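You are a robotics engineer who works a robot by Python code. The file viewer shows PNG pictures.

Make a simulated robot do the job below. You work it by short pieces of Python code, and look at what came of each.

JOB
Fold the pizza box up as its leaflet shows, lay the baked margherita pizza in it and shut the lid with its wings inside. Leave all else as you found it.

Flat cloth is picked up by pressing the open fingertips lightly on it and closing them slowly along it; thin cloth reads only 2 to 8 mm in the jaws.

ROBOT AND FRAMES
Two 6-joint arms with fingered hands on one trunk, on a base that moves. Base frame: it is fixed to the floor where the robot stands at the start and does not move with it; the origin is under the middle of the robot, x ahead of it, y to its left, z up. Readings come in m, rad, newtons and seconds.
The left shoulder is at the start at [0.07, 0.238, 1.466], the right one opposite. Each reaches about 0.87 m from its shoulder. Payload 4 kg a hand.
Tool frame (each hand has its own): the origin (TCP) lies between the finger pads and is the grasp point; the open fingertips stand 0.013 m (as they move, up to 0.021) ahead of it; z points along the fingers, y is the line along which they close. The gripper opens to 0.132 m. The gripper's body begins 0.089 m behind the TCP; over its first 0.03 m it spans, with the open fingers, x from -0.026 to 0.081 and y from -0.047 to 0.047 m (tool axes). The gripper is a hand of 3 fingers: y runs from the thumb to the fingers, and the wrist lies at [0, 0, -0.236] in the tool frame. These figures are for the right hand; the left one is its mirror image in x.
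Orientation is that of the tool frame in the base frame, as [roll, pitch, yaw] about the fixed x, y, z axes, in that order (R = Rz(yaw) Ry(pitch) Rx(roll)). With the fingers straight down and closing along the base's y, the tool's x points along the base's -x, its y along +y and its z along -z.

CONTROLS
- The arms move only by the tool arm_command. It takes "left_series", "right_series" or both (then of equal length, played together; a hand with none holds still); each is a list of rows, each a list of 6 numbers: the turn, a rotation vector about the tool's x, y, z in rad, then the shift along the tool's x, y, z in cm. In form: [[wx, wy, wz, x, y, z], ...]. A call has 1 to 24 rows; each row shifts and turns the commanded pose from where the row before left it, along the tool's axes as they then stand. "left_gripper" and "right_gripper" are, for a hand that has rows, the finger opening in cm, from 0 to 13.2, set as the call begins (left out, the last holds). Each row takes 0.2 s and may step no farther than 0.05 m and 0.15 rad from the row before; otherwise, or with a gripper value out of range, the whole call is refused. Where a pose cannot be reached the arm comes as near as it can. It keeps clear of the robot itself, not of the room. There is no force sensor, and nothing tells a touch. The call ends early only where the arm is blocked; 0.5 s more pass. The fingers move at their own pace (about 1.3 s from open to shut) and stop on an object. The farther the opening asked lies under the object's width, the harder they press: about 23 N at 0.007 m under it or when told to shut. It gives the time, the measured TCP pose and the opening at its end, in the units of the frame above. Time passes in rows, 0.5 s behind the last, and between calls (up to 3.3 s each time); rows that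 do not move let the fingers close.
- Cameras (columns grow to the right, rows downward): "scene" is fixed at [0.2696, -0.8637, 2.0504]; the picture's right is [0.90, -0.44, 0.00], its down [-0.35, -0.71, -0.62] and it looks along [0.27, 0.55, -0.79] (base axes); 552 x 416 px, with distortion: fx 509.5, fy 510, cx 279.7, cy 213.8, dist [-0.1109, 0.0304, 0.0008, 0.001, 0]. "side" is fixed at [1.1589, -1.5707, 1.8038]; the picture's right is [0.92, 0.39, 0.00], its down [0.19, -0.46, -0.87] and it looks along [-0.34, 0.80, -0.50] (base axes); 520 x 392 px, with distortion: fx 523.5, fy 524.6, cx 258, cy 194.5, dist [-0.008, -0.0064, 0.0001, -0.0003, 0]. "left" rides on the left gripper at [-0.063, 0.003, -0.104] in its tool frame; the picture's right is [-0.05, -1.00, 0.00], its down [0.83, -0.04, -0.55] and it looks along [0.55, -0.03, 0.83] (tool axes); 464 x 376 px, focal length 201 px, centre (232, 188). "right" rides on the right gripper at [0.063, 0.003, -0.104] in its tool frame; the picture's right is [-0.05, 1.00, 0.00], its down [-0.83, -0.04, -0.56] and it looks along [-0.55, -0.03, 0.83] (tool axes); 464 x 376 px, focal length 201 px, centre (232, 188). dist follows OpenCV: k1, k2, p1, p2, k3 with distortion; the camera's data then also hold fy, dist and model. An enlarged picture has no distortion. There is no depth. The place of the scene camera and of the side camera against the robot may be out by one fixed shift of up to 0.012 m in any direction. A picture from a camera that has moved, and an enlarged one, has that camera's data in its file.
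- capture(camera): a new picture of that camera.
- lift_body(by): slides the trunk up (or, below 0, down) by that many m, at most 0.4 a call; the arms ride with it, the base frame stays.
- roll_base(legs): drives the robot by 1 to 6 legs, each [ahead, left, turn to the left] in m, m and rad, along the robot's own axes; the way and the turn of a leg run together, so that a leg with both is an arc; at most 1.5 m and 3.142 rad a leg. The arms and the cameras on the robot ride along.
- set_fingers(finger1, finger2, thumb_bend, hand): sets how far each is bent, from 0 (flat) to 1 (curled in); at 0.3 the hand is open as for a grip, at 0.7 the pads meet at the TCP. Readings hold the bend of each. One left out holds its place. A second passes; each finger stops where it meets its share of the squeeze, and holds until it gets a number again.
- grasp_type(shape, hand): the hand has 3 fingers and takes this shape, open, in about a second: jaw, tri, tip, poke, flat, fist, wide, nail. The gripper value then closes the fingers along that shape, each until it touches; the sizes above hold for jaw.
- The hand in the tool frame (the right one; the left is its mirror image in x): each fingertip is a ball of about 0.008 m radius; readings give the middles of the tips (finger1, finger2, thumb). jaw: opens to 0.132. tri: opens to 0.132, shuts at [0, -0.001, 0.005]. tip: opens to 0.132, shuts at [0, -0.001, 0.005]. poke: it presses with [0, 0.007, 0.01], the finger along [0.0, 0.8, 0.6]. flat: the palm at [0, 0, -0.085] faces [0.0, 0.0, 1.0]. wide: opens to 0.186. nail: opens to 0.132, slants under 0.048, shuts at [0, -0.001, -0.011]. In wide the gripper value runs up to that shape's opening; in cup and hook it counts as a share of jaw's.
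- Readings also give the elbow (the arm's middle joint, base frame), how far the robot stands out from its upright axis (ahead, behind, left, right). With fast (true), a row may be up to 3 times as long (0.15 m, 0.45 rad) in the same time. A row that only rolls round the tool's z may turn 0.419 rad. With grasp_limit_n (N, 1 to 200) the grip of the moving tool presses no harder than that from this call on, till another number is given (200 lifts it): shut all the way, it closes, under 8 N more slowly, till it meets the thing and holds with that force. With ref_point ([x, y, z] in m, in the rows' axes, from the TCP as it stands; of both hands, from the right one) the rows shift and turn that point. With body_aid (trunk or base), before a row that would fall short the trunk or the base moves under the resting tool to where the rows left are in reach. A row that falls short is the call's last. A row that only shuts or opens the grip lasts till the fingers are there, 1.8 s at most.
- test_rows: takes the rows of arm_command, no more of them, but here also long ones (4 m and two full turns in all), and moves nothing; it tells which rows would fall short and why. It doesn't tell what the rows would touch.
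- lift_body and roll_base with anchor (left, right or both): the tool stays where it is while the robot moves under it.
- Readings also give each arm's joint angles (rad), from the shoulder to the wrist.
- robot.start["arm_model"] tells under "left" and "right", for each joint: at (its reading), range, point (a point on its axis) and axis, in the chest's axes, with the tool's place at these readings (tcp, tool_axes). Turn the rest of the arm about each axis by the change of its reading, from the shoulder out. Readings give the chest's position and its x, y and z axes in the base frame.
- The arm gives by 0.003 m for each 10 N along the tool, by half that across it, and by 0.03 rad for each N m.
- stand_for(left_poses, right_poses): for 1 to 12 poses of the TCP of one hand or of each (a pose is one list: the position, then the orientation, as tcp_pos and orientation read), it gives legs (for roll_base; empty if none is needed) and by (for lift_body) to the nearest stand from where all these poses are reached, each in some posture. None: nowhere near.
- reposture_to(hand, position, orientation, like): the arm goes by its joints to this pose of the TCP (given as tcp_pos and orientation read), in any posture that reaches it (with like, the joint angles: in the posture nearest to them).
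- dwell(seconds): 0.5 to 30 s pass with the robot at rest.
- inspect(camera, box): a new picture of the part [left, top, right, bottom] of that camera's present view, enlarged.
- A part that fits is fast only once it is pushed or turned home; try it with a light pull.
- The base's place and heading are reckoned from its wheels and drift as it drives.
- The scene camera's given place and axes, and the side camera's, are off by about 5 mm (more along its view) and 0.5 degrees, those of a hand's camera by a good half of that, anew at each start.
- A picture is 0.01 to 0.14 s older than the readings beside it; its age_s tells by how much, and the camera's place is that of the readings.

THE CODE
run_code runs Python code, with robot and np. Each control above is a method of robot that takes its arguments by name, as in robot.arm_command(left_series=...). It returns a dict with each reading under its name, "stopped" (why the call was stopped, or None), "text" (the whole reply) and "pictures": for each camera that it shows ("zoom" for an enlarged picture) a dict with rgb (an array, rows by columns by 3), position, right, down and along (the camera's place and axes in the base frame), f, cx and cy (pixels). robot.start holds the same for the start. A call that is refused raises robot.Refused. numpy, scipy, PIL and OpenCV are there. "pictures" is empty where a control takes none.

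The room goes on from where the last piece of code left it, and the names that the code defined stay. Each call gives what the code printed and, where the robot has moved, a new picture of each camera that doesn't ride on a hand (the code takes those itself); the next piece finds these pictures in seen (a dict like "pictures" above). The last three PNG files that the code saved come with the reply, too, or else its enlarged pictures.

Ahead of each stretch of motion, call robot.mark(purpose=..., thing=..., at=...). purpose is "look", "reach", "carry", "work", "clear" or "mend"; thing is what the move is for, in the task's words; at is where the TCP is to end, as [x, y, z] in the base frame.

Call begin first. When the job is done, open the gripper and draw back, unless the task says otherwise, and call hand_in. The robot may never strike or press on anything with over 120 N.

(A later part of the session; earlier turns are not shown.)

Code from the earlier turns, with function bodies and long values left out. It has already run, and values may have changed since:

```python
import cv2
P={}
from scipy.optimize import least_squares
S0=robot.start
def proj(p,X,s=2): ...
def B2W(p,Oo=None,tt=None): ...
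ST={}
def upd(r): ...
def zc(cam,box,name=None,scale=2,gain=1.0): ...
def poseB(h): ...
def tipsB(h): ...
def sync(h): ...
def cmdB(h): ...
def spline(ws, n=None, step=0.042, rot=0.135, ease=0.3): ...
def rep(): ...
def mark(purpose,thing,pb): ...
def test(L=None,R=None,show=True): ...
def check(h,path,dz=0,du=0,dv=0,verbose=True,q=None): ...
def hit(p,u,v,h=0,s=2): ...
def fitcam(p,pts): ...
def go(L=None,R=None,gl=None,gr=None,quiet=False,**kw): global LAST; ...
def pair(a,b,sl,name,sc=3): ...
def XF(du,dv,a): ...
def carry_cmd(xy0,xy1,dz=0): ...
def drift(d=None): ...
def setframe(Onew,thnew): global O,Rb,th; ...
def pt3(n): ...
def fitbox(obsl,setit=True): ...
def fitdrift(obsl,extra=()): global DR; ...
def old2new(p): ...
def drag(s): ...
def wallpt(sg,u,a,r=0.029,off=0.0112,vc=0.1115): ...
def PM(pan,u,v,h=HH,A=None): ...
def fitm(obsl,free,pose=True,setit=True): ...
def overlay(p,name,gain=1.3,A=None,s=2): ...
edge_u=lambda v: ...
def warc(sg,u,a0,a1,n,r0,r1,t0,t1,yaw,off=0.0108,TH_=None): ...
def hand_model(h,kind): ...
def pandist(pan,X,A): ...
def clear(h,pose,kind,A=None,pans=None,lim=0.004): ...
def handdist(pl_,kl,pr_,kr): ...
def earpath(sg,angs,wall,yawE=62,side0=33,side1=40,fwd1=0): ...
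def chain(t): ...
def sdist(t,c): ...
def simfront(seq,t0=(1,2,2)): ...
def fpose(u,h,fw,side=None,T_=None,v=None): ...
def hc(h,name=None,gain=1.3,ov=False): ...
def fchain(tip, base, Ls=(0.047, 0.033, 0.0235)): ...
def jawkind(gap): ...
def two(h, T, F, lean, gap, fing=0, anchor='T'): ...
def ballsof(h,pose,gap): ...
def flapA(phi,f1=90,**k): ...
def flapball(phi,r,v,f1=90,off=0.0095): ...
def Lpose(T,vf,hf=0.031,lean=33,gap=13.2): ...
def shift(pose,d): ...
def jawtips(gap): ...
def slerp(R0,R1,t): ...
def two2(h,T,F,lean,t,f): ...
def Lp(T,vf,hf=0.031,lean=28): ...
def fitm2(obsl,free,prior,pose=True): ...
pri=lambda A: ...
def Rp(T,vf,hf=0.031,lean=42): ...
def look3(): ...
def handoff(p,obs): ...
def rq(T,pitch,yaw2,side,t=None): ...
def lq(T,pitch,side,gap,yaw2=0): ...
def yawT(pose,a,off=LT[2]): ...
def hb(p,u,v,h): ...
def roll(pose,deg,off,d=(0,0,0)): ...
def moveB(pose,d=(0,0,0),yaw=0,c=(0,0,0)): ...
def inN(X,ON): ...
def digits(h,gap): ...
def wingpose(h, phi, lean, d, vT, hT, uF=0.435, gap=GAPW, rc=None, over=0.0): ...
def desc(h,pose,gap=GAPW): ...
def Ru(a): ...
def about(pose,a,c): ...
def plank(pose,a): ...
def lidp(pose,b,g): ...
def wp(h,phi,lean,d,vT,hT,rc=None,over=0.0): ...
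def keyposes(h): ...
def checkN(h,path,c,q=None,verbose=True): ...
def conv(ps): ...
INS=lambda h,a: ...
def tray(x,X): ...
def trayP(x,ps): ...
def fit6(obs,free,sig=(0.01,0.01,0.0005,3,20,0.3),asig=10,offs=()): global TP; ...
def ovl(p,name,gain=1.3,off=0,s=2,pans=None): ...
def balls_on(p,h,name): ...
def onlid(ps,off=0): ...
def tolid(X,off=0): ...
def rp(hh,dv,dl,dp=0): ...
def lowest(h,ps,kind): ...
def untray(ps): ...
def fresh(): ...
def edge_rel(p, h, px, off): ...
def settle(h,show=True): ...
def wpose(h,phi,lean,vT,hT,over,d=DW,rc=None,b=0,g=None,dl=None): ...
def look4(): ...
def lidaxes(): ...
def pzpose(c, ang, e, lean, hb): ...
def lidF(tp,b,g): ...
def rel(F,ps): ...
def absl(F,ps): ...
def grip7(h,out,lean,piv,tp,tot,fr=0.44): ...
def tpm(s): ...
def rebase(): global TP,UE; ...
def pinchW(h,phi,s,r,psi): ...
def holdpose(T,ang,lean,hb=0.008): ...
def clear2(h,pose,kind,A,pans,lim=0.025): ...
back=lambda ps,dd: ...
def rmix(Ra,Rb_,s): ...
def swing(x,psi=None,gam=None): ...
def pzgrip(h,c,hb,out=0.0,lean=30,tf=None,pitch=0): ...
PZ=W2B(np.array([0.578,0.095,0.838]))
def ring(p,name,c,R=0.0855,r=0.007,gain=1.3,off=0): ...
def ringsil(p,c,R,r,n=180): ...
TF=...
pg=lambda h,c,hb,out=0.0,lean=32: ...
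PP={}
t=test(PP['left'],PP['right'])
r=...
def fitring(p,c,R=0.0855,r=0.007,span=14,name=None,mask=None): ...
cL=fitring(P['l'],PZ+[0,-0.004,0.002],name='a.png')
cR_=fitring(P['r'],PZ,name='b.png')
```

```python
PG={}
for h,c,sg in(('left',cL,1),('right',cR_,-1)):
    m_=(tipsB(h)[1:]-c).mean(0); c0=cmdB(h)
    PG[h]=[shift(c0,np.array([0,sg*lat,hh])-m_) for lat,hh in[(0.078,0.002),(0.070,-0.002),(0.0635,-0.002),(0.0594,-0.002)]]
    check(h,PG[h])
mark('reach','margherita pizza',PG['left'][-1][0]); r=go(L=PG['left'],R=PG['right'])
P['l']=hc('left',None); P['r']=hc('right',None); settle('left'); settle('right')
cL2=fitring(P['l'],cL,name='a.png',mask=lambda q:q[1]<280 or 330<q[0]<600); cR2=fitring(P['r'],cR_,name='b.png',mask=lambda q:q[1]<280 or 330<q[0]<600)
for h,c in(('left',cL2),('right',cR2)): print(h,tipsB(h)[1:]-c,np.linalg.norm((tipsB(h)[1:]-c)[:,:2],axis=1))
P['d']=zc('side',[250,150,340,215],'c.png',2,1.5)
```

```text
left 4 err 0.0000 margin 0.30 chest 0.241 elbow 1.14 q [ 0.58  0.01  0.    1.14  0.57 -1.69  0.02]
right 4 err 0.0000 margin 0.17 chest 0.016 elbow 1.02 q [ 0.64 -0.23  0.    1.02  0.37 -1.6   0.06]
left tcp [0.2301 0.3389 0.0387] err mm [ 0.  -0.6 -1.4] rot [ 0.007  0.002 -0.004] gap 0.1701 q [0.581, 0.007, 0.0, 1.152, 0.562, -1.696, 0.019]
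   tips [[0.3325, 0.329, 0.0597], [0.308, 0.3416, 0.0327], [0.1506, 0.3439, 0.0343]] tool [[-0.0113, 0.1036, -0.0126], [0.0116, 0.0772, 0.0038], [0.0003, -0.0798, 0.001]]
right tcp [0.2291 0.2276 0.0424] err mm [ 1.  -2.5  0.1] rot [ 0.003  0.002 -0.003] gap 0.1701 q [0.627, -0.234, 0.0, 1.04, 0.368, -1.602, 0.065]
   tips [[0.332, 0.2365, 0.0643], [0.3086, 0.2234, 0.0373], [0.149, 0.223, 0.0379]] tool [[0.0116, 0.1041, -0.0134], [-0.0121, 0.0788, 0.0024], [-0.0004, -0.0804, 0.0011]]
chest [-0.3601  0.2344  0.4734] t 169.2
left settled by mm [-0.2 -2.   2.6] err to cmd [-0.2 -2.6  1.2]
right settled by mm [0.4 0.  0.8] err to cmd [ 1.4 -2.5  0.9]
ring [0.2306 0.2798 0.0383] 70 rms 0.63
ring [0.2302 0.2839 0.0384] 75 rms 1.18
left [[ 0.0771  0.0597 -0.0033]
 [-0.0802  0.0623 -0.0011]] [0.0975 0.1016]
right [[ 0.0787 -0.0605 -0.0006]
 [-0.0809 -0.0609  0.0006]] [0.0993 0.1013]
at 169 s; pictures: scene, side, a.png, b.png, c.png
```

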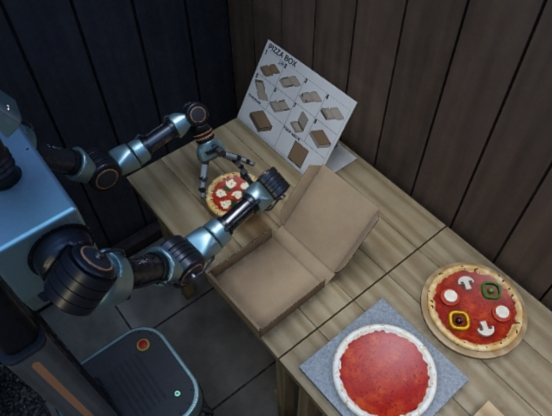

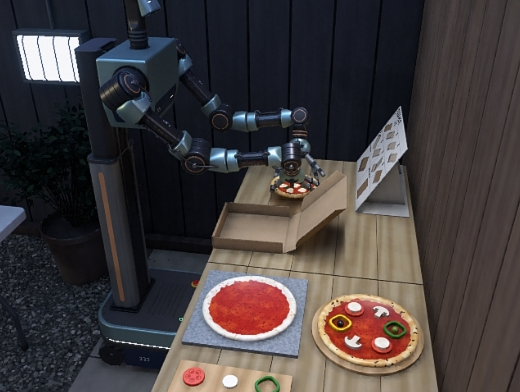

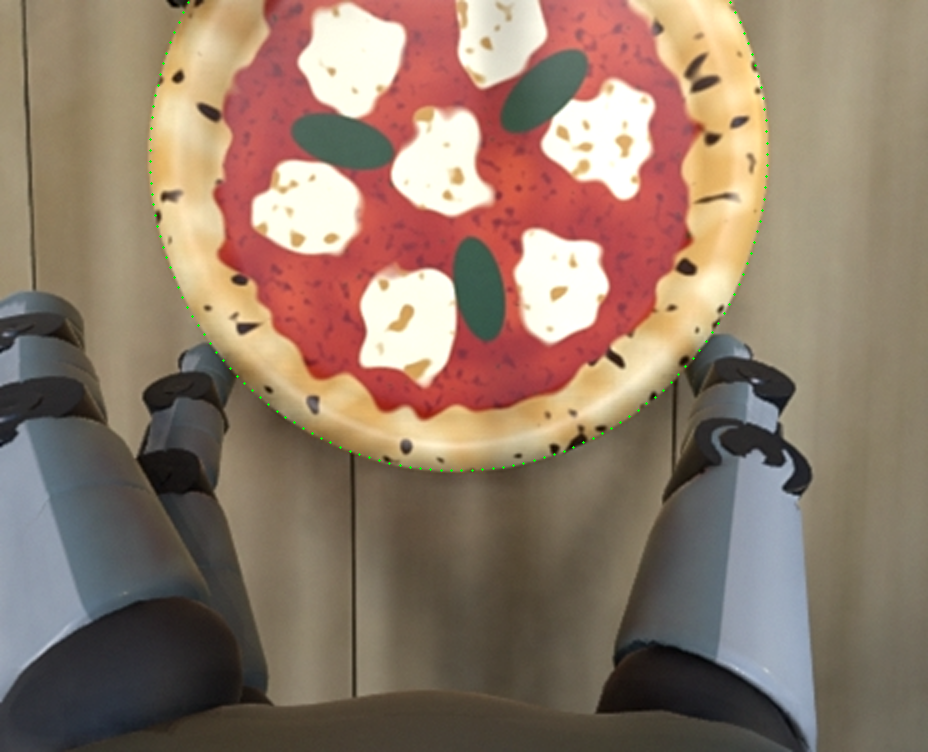

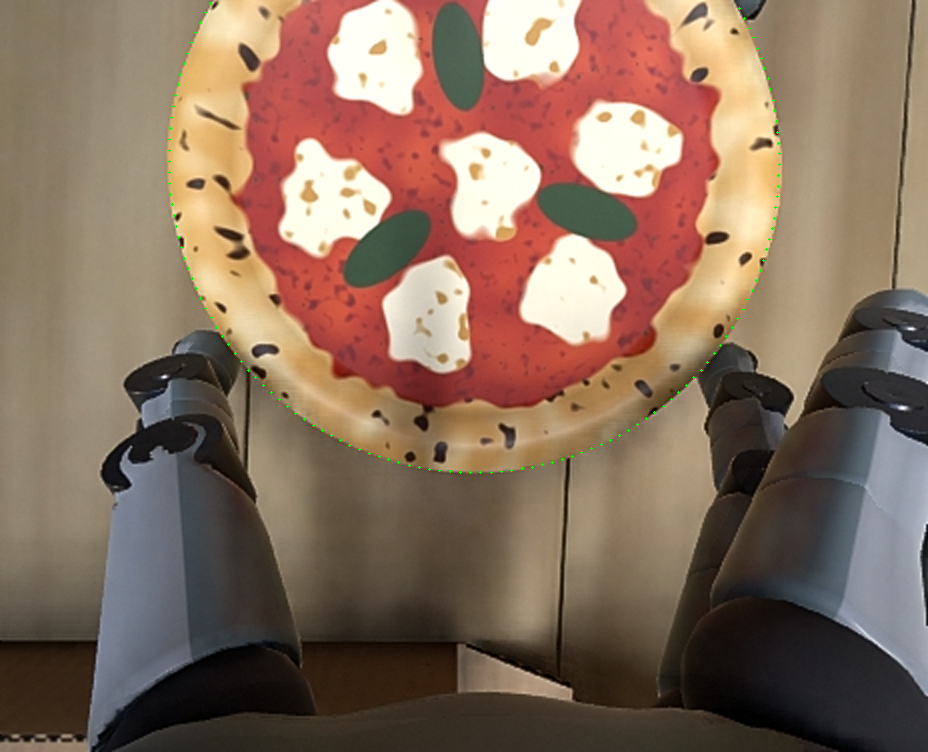

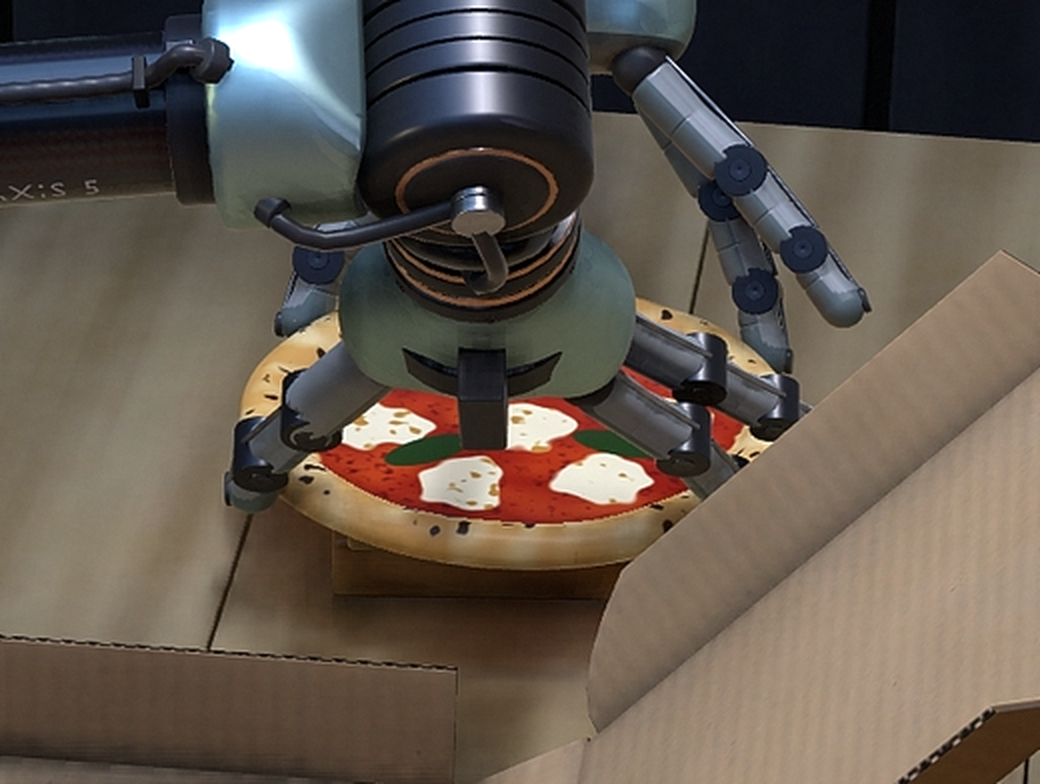

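```python
PL={}
for h,sg in(('left',1),('right',-1)):
    c0=cmdB(h); PL[h]=[shift(c0,(0,-sg*0.0015+dv,dh)) for dv,dh in[(0,0.001),(-0.001,0.008),(-0.003,0.020),(-0.005,0.031)]]; check(h,PL[h])
mark('carry','margherita pizza',PL['left'][-1][0]); r=go(L=PL['left'],R=PL['right'])
P['l']=hc('left',None); P['r']=hc('right',None); settle('left'); settle('right')
mk=lambda q:q[1]<280 or 330<q[0]<600
cL3=fitring(P['l'],cL2+[0,-0.005,0.031],name='a.png',mask=mk); cR3=fitring(P['r'],cR2+[0,-0.005,0.031],name='b.png',mask=mk)
for h,c in(('left',cL3),('right',cR3)): print(h,tipsB(h)[1:]-c,np.linalg.norm((tipsB(h)[1:]-c)[:,:2],axis=1))
P['d']=zc('side',[250,150,340,215],'c.png',2,1.5)
```

```text
left 4 err 0.0000 margin 0.25 chest 0.231 elbow 1.14 q [ 0.6  -0.01  0.    1.22  0.56 -1.76  0.07]
right 4 err 0.0000 margin 0.16 chest 0.014 elbow 1.02 q [ 0.64 -0.24  0.    1.11  0.37 -1.68  0.1 ]
left tcp [0.2295 0.3298 0.0716] err mm [-0.6 -3.2  0.5] rot [ 0.007  0.003 -0.003] gap 0.1684 q [0.59, -0.012, 0.0, 1.236, 0.555, -1.768, 0.077]
   tips [[0.3319, 0.32, 0.0925], [0.3074, 0.3325, 0.0655], [0.1506, 0.3346, 0.0677]] tool [[-0.0113, 0.1036, -0.0126], [0.0116, 0.0772, 0.0038], [0.0, -0.0791, 0.0007]]
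right tcp [0.2292 0.2215 0.073 ] err mm [ 1.1 -5.1 -0.3] rot [ 0.002  0.001 -0.001] gap 0.1742 q [0.635, -0.234, 0.0, 1.124, 0.372, -1.691, 0.096]
   tips [[0.3321, 0.2307, 0.095], [0.3071, 0.2183, 0.0664], [0.1452, 0.2159, 0.0699]] tool [[0.0116, 0.1041, -0.0134], [-0.0121, 0.0772, 0.0042], [0.0, -0.0843, -0.0006]]
chest [-0.3601  0.2341  0.4734] t 171.2
left settled by mm [ 0.2 -0.9 -0.1] err to cmd [-0.5 -4.1  0.4]
right settled by mm [1.  0.4 0. ] err to cmd [ 2.1 -4.7 -0.3]
Traceback (most recent call last):
  File "code202", line 7, in <module>
    cL3=fitring(P['l'],cL2+[0,-0.005,0.031],name='a.png',mask=mk); cR3=fitring(P['r'],cR2+[0,-0.005,0.031],name='b.png',mask=mk)
  File "code200", line 14, in fitring
    s_=least_squares(lambda x:np.sum((proj(p,ringsil(p,x,R,r)[idx])-pts)*nr[idx],1),c,x_scale=0.001,loss='soft_l1'); c=s_.x; span=max(7,span*0.6)
  File "code200", line 14, in <lambda>
    s_=least_squares(lambda x:np.sum((proj(p,ringsil(p,x,R,r)[idx])-pts)*nr[idx],1),c,x_scale=0.001,loss='soft_l1'); c=s_.x; span=max(7,span*0.6)
                                             ~~~~~~~~~~~~~~~~^^^^^
IndexError: arrays used as indices must be of integer (or boolean) type
at 171 s; pictures: scene, side
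```

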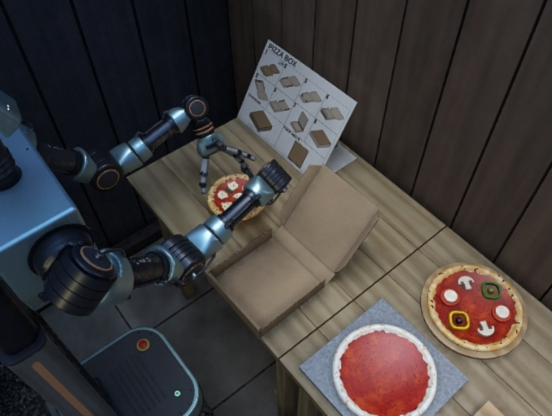

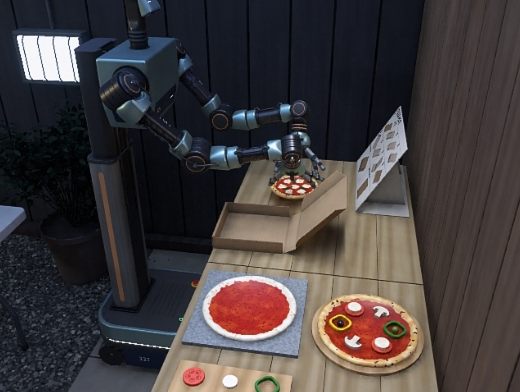

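```python
hc('left','a.png'); hc('right','b.png'); P['d']=zc('side',[250,150,340,215],'c.png',2,1.5)
```

```text
at 171 s; pictures: a.png, b.png, c.png
```

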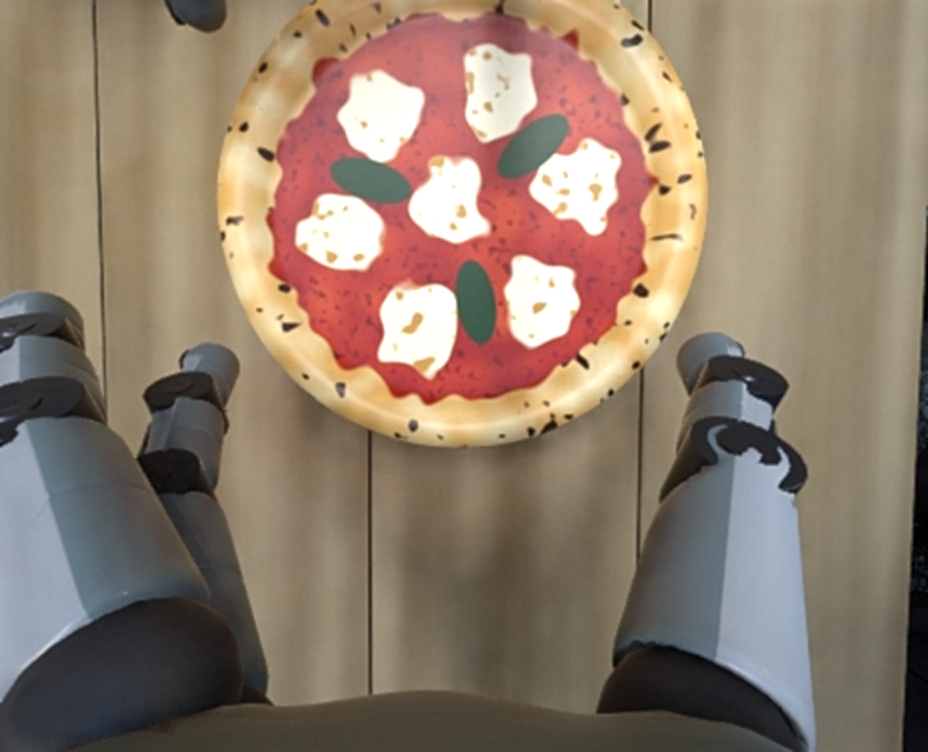

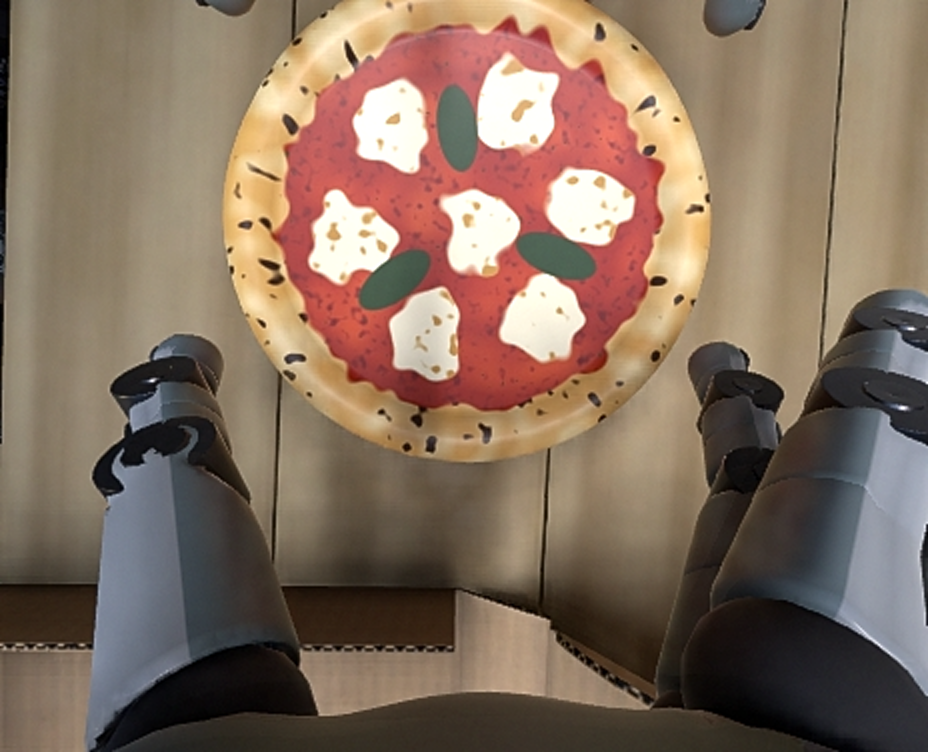

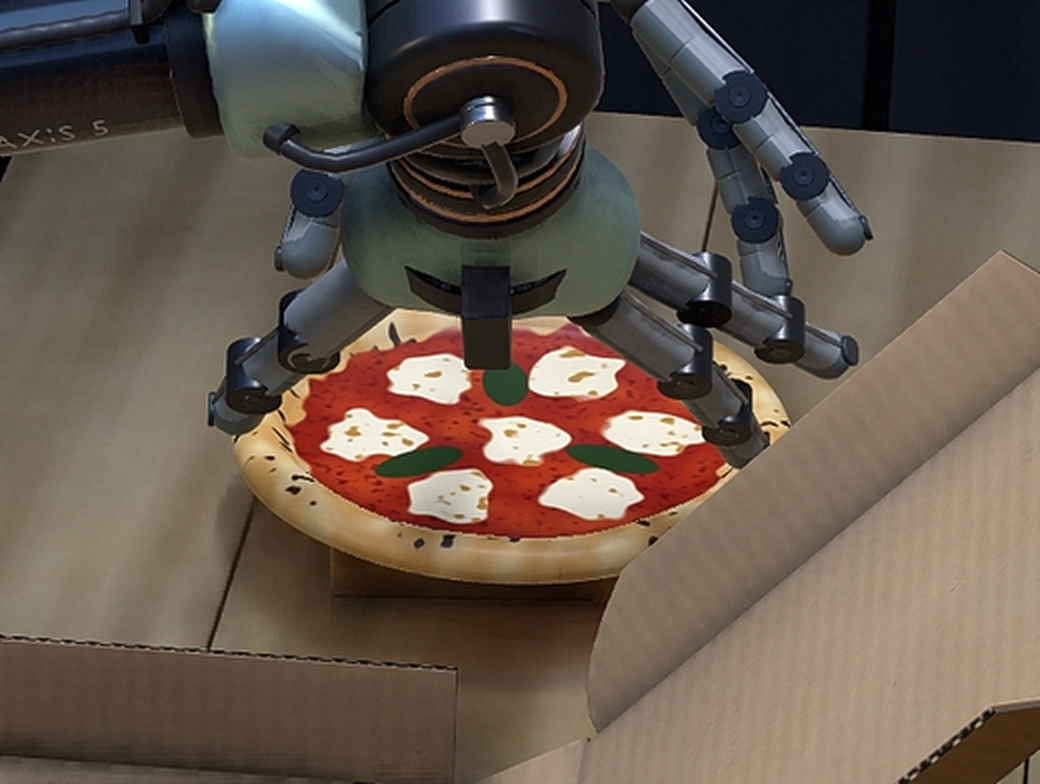

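```python
print(ST['left_bend'],ST['right_bend'])
cL=fitring(P['l'],cL2+[0,-0.007,-0.001],name='a.png',span=20); cR_=fitring(P['r'],cR2+[0,-0.007,-0.001],name='b.png',span=20)
for h,c in(('left',cL),('right',cR_)): print(h,tipsB(h)[1:]-c)
PG={}
for h,c,sg in(('left',cL,1),('right',cR_,-1)):
    ps=poseB(h); m_=np.mean([ps[0]+ps[1]@x for x in TF[h]],0)-c; c0=cmdB(h); print(h,m_)
    PG[h]=[shift(c0,np.array([0,sg*lat,hh])-m_) for lat,hh in[(0.071,0.020),(0.075,0.005),(0.072,-0.005),(0.0645,-0.006)]]
    check(h,PG[h])
t=test(PG['left'],PG['right'])
```

```text
[0.0, 0.27, 0.17] [0.0, 0.27, 0.17]
ring [0.23   0.2708 0.0374] 123 rms 0.53
ring [0.2292 0.2741 0.0374] 130 rms 0.51
left [[ 0.0775  0.0608  0.0279]
 [-0.0792  0.063   0.0303]]
right [[ 0.079  -0.0552  0.0289]
 [-0.083  -0.0581  0.0326]]
left [-0.0005  0.0615  0.028 ]
left 4 err 0.0000 margin 0.26 chest 0.235 elbow 1.13 q [ 0.58 -0.    0.    1.13  0.56 -1.68  0.02]
right [ 0.0011 -0.0553  0.0292]
right 4 err 0.0000 margin 0.19 chest 0.038 elbow 1.03 q [ 0.63 -0.21  0.    1.03  0.39 -1.6   0.05]
every row is in reach
at 171 s; pictures: scene, side, a.png, b.png
```

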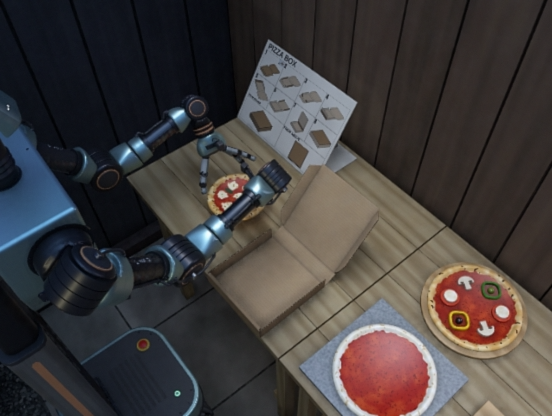

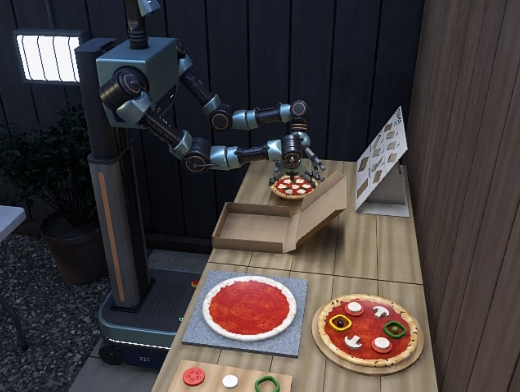

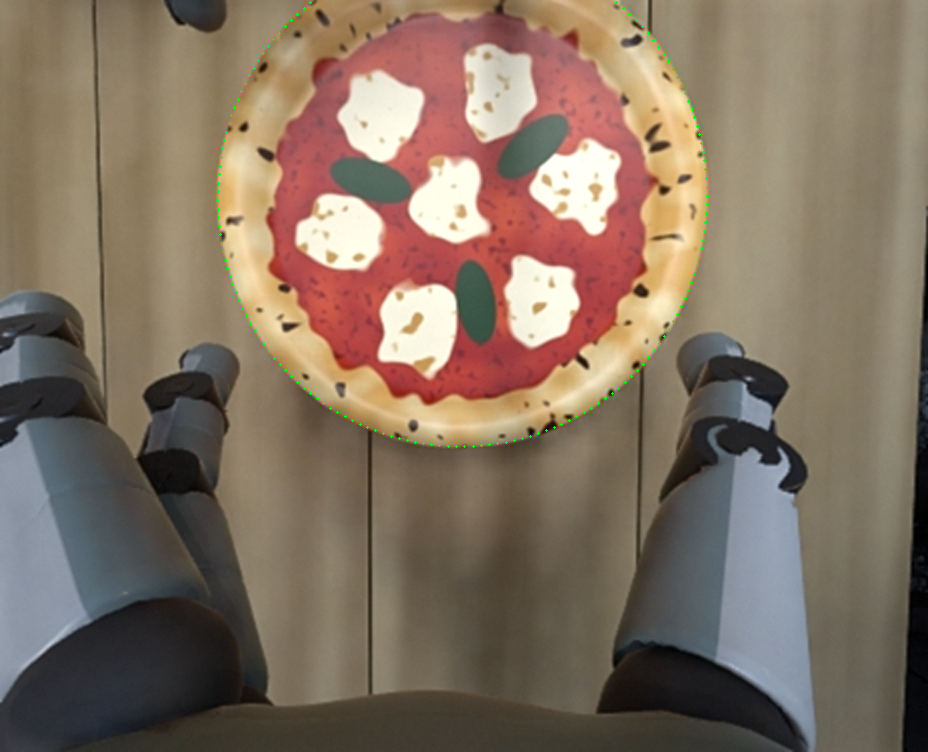

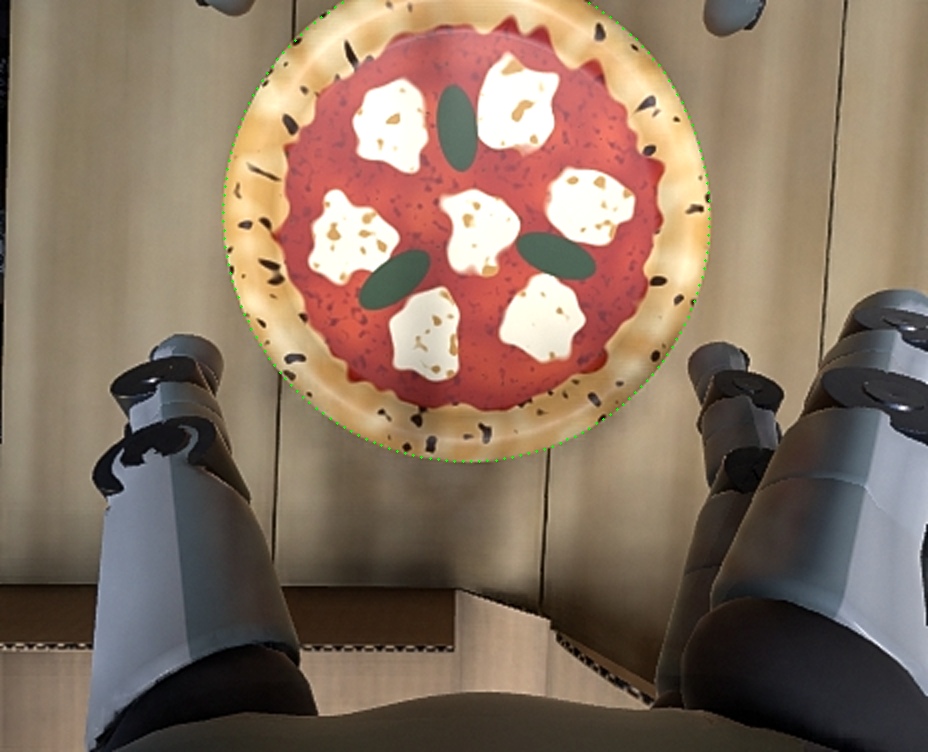

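```python
pq=zc('side',[170,170,340,290],None)
a=hit(pq,665,208,-0.0026); b_=hit(pq,860,210,-0.0026); e=(b_-a); print(a,b_,np.linalg.norm(e),np.degrees(np.arctan2(e[1],e[0])))
n_=np.array([-e[1],e[0],0]); corners=np.array([a,b_,b_+n_,a+n_]); cz=fitring(zc('side',[260,165,330,210],None),PZ+[0,-0.009,0],name='a.png',span=12,mask=lambda q:q[1]>330 and 260<q[0]<650) if False else PZ+[0,-0.0095,0]
print(corners.mean(0),PZ,'\n',(corners-cz)[:,:2])
print(hit(P['d'],332,595,-0.0026))
```

```text
[ 0.1762  0.2295 -0.0026] [ 0.2961  0.2436 -0.0026] 0.1207306446771986 6.719640928093539
[ 0.2291  0.2965 -0.0026] [0.2304 0.2851 0.0357] 
 [[-0.0542 -0.0462]
 [ 0.0657 -0.032 ]
 [ 0.0515  0.0879]
 [-0.0684  0.0737]]
[ 0.1764  0.2277 -0.0026]
at 171 s; pictures: 650_zoom.png
```

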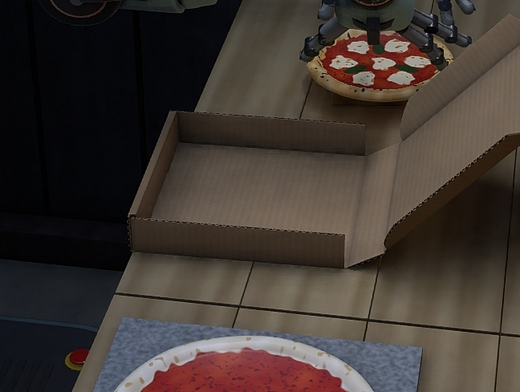

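```python
mark('mend','margherita pizza',PG['left'][-1][0]); r=go(L=PG['left'],R=PG['right'])
def pzlook(cl,cr,names=('a.png','b.png')):
    P['l']=hc('left',None); P['r']=hc('right',None); settle('left',False); settle('right',False); out=[]
    for h,p_,c,nm in(('left',P['l'],cl,names[0]),('right',P['r'],cr,names[1])):
        try:
            c=fitring(p_,c,name=nm,mask=mk,span=18); rel_=tipsB(h)[1:]-c; print(h,np.round(rel_*1000,1).tolist(),np.linalg.norm(rel_[:,:2],axis=1),ST[h+'_bend'])
        except Exception as e: print(h,'no fit'); hc(h,nm)
        out.append(c)
    return out
cL2,cR2=pzlook(cL,cR_)
```

```text
left tcp [0.2299 0.3359 0.0389] err mm [-0.7 -0.2  1.8] rot [ 0.007  0.003 -0.003] gap 0.1684 q [0.574, 0.002, 0.0, 1.154, 0.559, -1.689, 0.021]
   tips [[0.3323, 0.326, 0.0598], [0.3078, 0.3386, 0.0328], [0.151, 0.3407, 0.035]] tool [[-0.0113, 0.1036, -0.0126], [0.0116, 0.0772, 0.0038], [0.0, -0.0791, 0.0007]]
right tcp [0.2268 0.2143 0.0374] err mm [-0.2 -3.2 -0.6] rot [ 0.002  0.001 -0.001] gap 0.1742 q [0.614, -0.211, 0.0, 1.054, 0.386, -1.613, 0.049]
   tips [[0.3297, 0.2234, 0.0594], [0.306, 0.2105, 0.0313], [0.1427, 0.2087, 0.0343]] tool [[0.0116, 0.1041, -0.0134], [-0.0124, 0.0785, 0.0034], [0.0, -0.0843, -0.0006]]
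chest [-0.3601  0.2341  0.4734] t 173.2
ring [0.2301 0.2711 0.0377] 71 rms 0.89
left [[77.5, 66.1, -5.4], [-79.2, 68.3, -2.9]] [0.1018 0.1046] [0.0, 0.27, 0.17]
ring [0.2278 0.2731 0.0375] 72 rms 0.77
right [[78.2, -63.6, -5.5], [-85.0, -66.1, -2.1]] [0.1008 0.1077] [0.0, 0.26, 0.17]
at 173 s; pictures: scene, side, a.png, b.png
```

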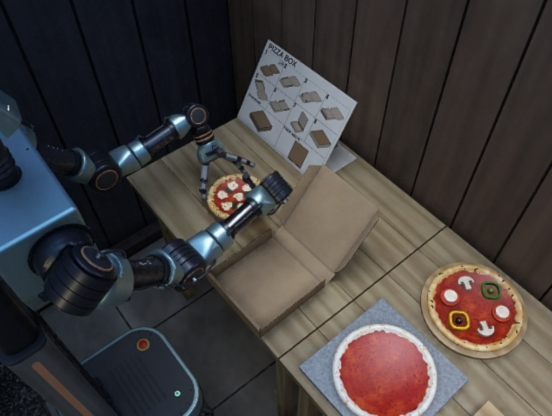

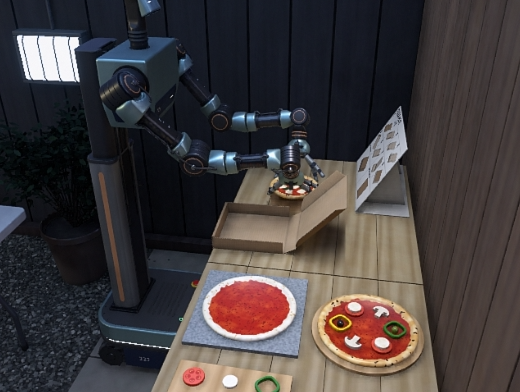

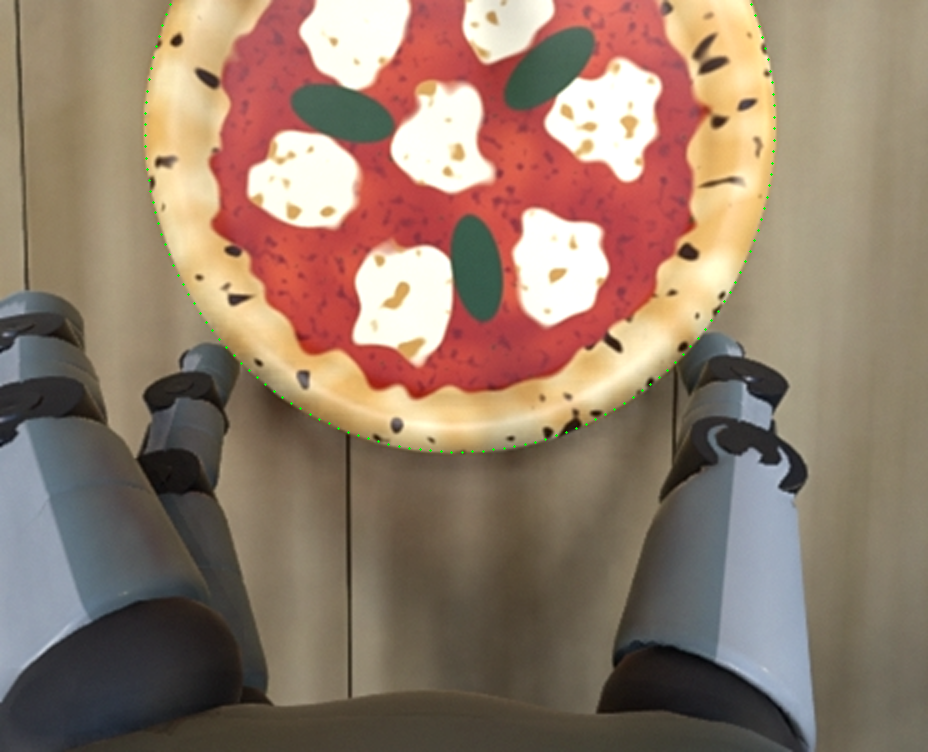

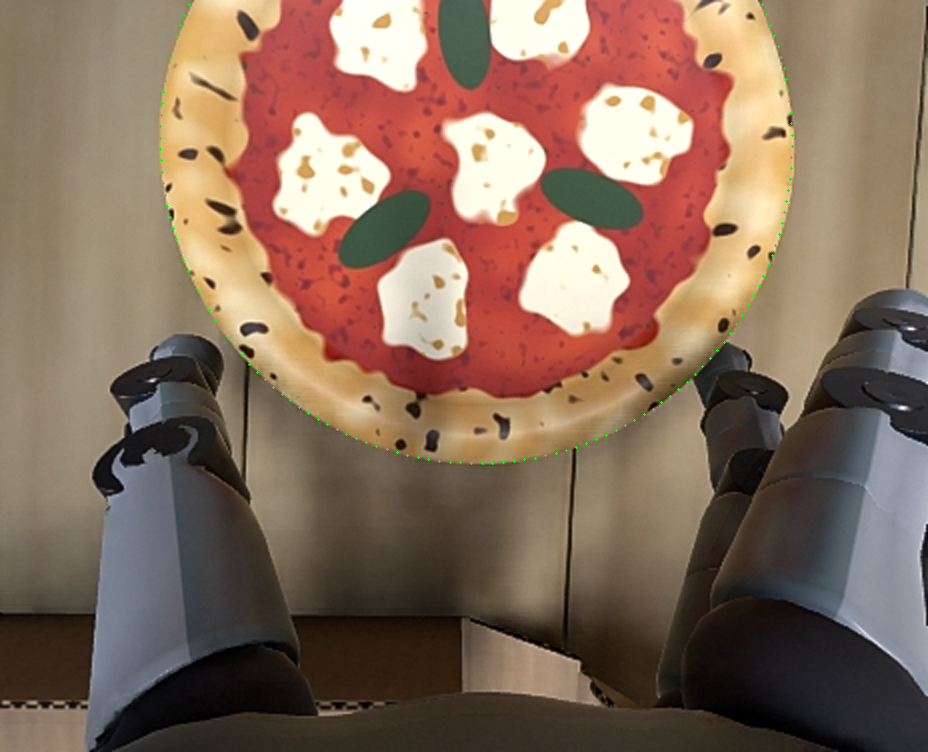

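```python
for h in('right','left'):
    r=upd(robot.set_fingers(finger2=0.34,thumb_bend=0.34,hand=h)); print(h,r[h+'_fingertips'],r[h+'_bend'],r['stopped'])
rep(); cL2,cR2=pzlook(cL2,cR2)
```

```text
right [[0.0116, 0.1041, -0.0134], [-0.0112, 0.0682, 0.0051], [0.0007, -0.0829, 0.0002]] [0.0, 0.34, 0.17] None
left [[-0.0113, 0.1036, -0.0126], [0.0108, 0.0678, 0.0046], [-0.0004, -0.0808, 0.0002]] [0.0, 0.34, 0.17] None
left tcp [0.2302 0.3358 0.0388] err mm [-0.4 -0.2  1.7] rot [ 0.005  0.003 -0.003] gap 0.1703 q [0.578, 0.0, 0.0, 1.148, 0.559, -1.689, 0.019]
   tips [[0.3326, 0.3261, 0.0598], [0.2986, 0.3381, 0.0321], [0.1496, 0.3406, 0.0354]] tool [[-0.0113, 0.1036, -0.0126], [0.0108, 0.0678, 0.0046], [-0.0004, -0.0808, 0.0002]]
right tcp [0.2263 0.2144 0.0378] err mm [-0.7 -3.1 -0.2] rot [ 0.002 -0.    -0.002] gap 0.1739 q [0.614, -0.209, 0.0, 1.054, 0.387, -1.613, 0.049]
   tips [[0.3292, 0.2235, 0.0599], [0.299, 0.2102, 0.0319], [0.1424, 0.2086, 0.0348]] tool [[0.0116, 0.1041, -0.0134], [-0.0122, 0.072, 0.0031], [-0.0001, -0.0841, -0.0009]]
chest [-0.3602  0.2344  0.4734] t 176.0
ring [0.2255 0.271  0.0376] 70 rms 0.85
left [[72.8, 65.5, -6.1], [-76.2, 68.4, -2.3]] [0.098  0.1024] [0.0, 0.34, 0.17]
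ring [0.2235 0.2728 0.0377] 72 rms 0.92
right [[76.2, -63.7, -5.2], [-80.4, -66.1, -1.8]] [0.0993 0.104 ] [0.0, 0.31, 0.18]
at 176 s; pictures: scene, side, a.png, b.png
```

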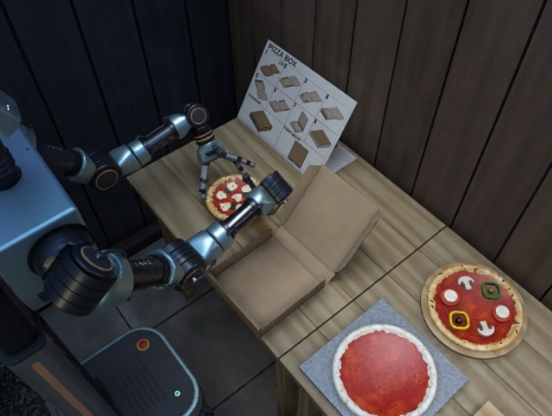

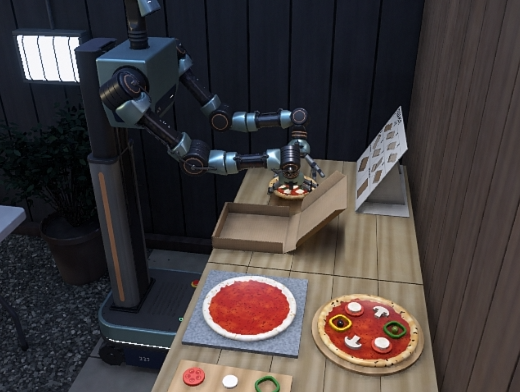

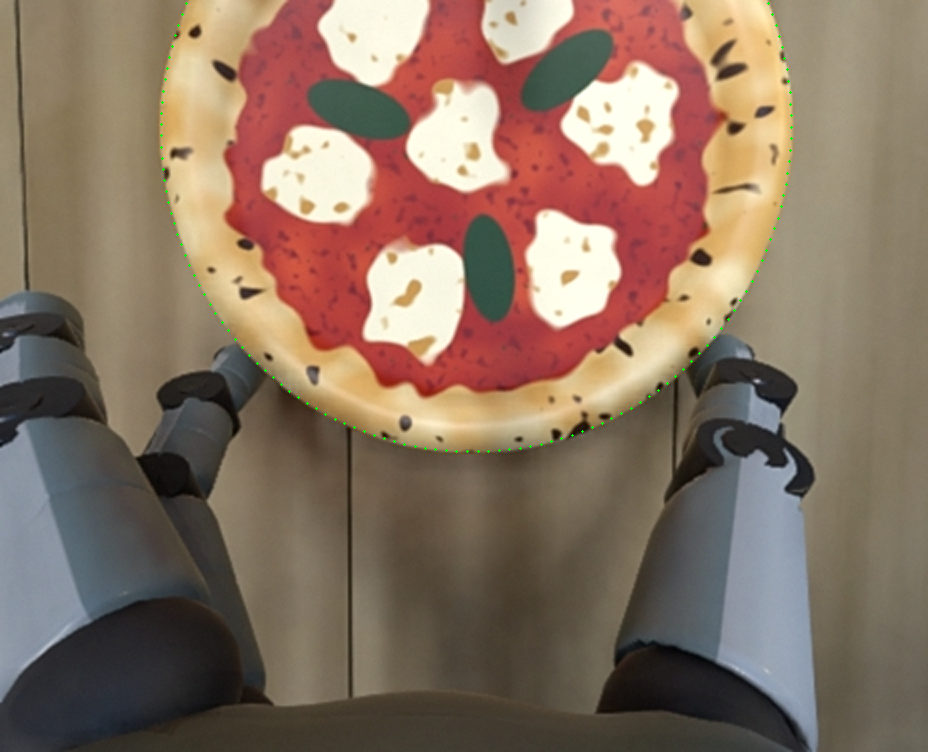

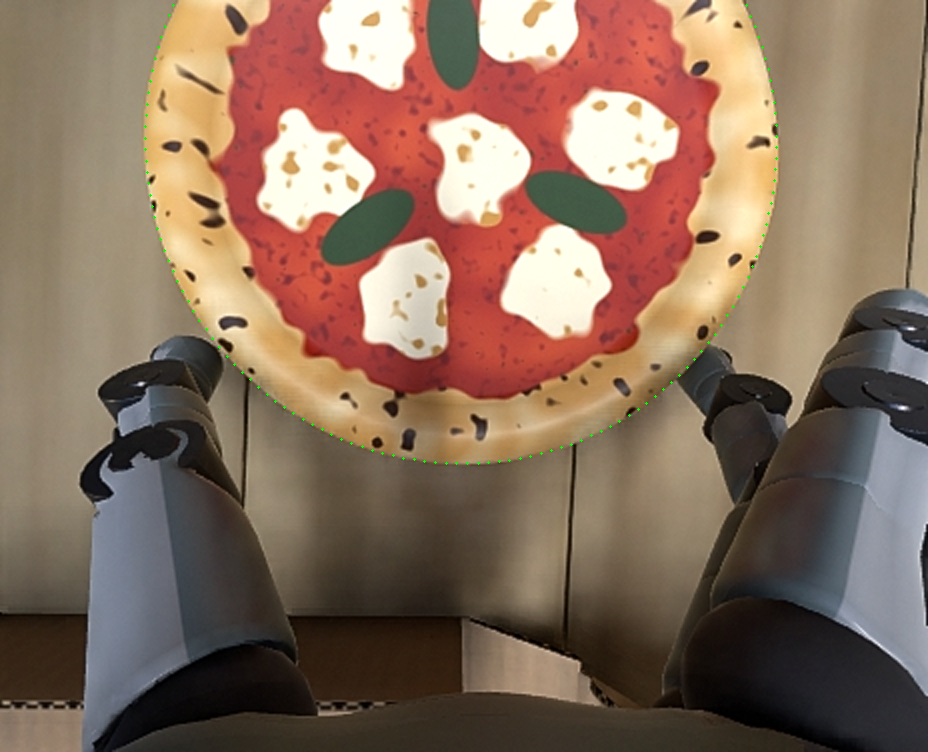

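```python
print(r['text'])
zc('right',[20,130,160,243],'a.png',2,1.5); zc('left',[310,130,450,243],'b.png',2,1.5); zc('side',[262,160,312,205],'c.png',2,1.6)
```

```text
clock: 176.0
left_tcp_pos: [0.5698, 0.1403, 0.842]
left_orientation: [3.092, 0.552, 1.726]
left_finger_gap: 0.1703
left_shape: fingers
left_bend: [0.0, 0.34, 0.17]
left_fingertips: [[-0.0113, 0.1036, -0.0126], [0.0108, 0.0678, 0.0046], [-0.0004, -0.0808, 0.0002]]
left_joint angles: [0.578, 0.0, 0.0, 1.148, 0.559, -1.689, 0.019]
left_elbow: [0.2271, 0.1888, 1.0248]
right_tcp_pos: [0.5957, 0.0216, 0.841]
right_orientation: [3.09, -0.558, 1.907]
right_finger_gap: 0.1739
right_shape: fingers
right_bend: [0.0, 0.31, 0.18]
right_fingertips: [[0.0116, 0.1041, -0.0134], [-0.0122, 0.072, 0.0031], [-0.0001, -0.0841, -0.0009]]
right_joint angles: [0.614, -0.209, 0.0, 1.054, 0.387, -1.613, 0.049]
right_elbow: [0.3254, -0.2102, 1.0404]
trunk travel left (down, up): [-0.724, 0.216]
robot x, y, heading: [0.0196, -0.1065, 0.227]
stands out: [0.707, 0.266, 0.293, 0.302]
chest position: [0.0221, -0.1023, 1.2766]
chest axes: [[0.9745, 0.2242, -0.0032], [-0.2242, 0.9746, -0.0004], [0.003, 0.0011, 1.0]]
at 176 s; pictures: a.png, b.png, c.png
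```

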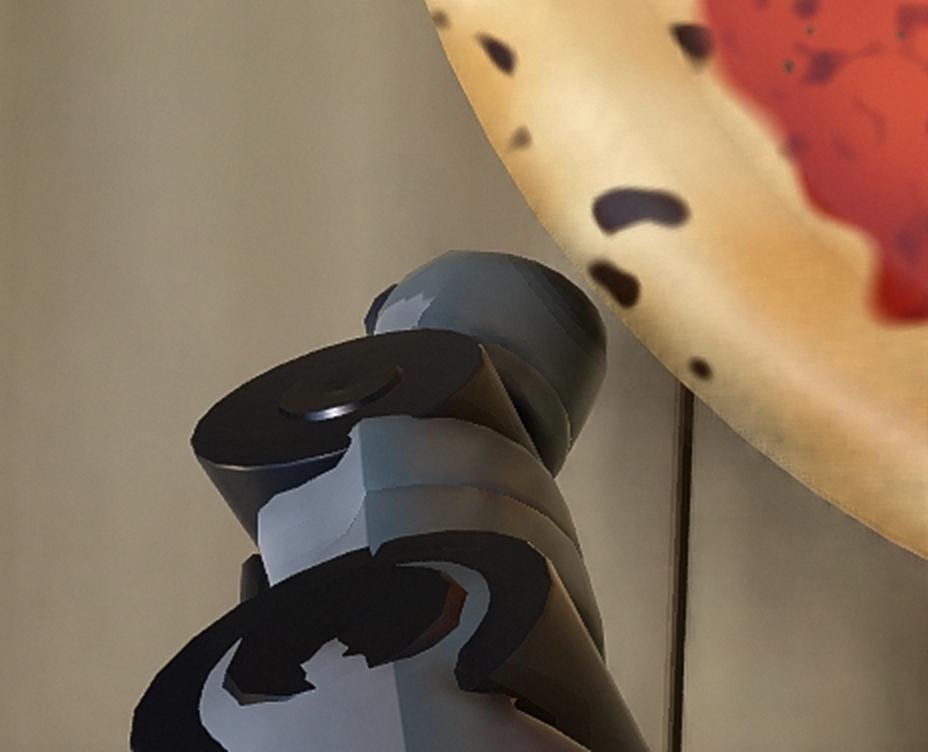

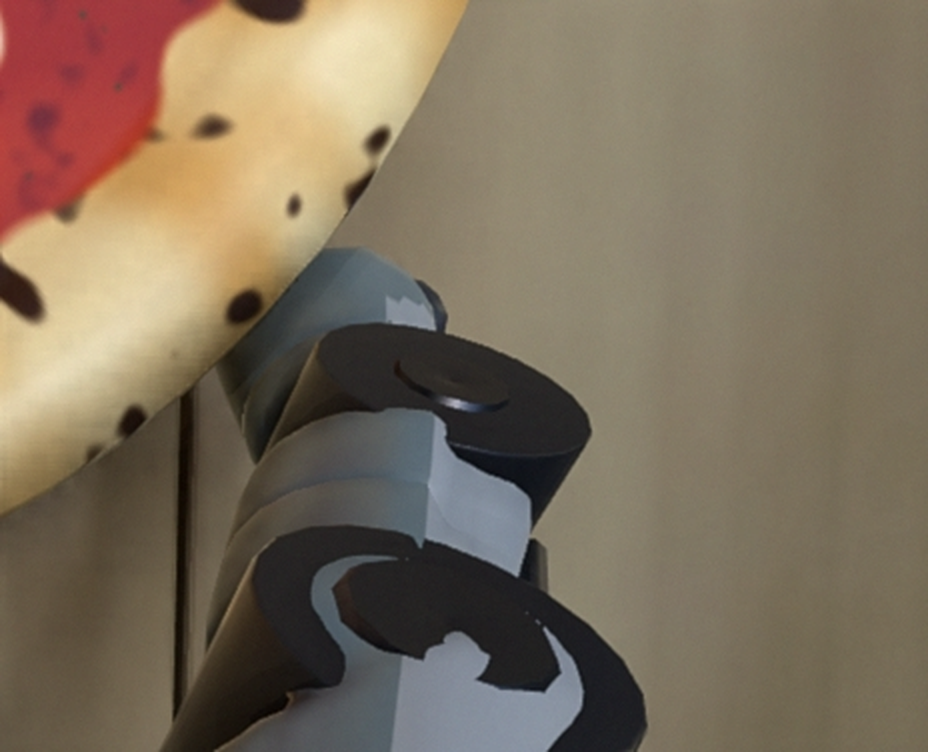

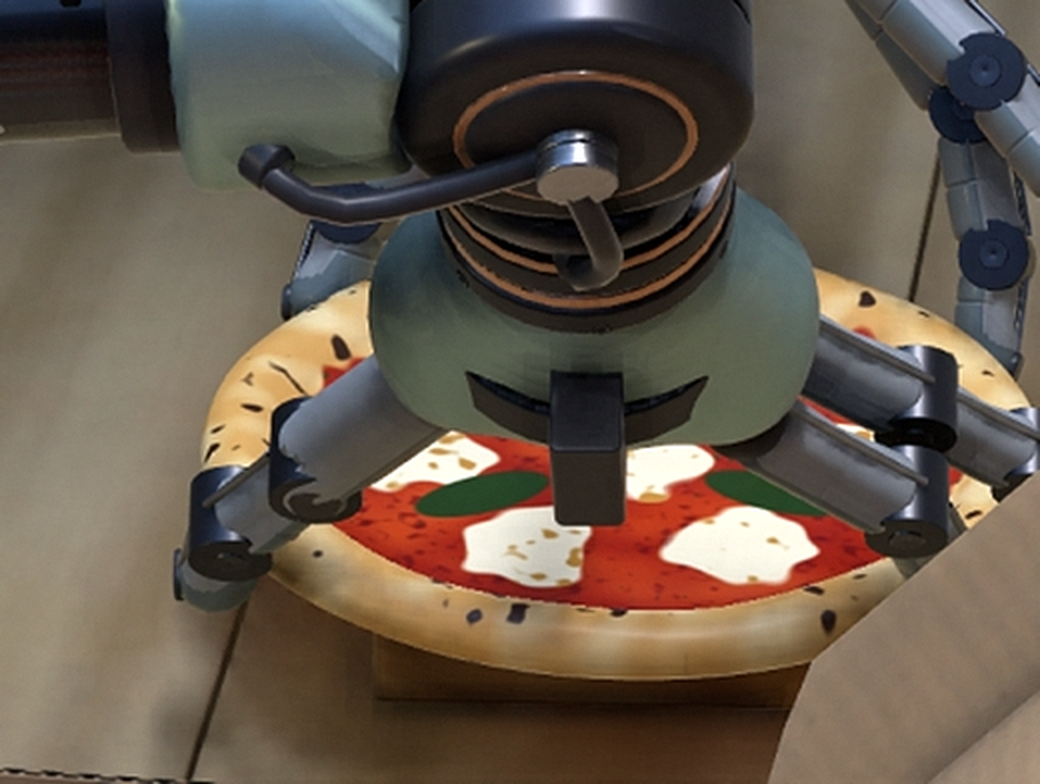

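```python
import inspect as _i
p=zc('side',[190,110,360,255],'c.png',2,1.2)
cL2,cR2=pzlook(cL2,cR2)
print(cL2,cR2)
```

```text
ring [0.2255 0.271  0.0376] 71 rms 0.69
left [[72.8, 65.5, -6.1], [-76.2, 68.4, -2.3]] [0.098  0.1024] [0.0, 0.34, 0.17]
ring [0.2234 0.2728 0.0377] 72 rms 0.83
right [[76.2, -63.7, -5.2], [-80.3, -66.1, -1.8]] [0.0994 0.104 ] [0.0, 0.31, 0.18]
[0.2255 0.271  0.0376] [0.2234 0.2728 0.0377]
at 176 s; pictures: c.png, a.png, b.png
```

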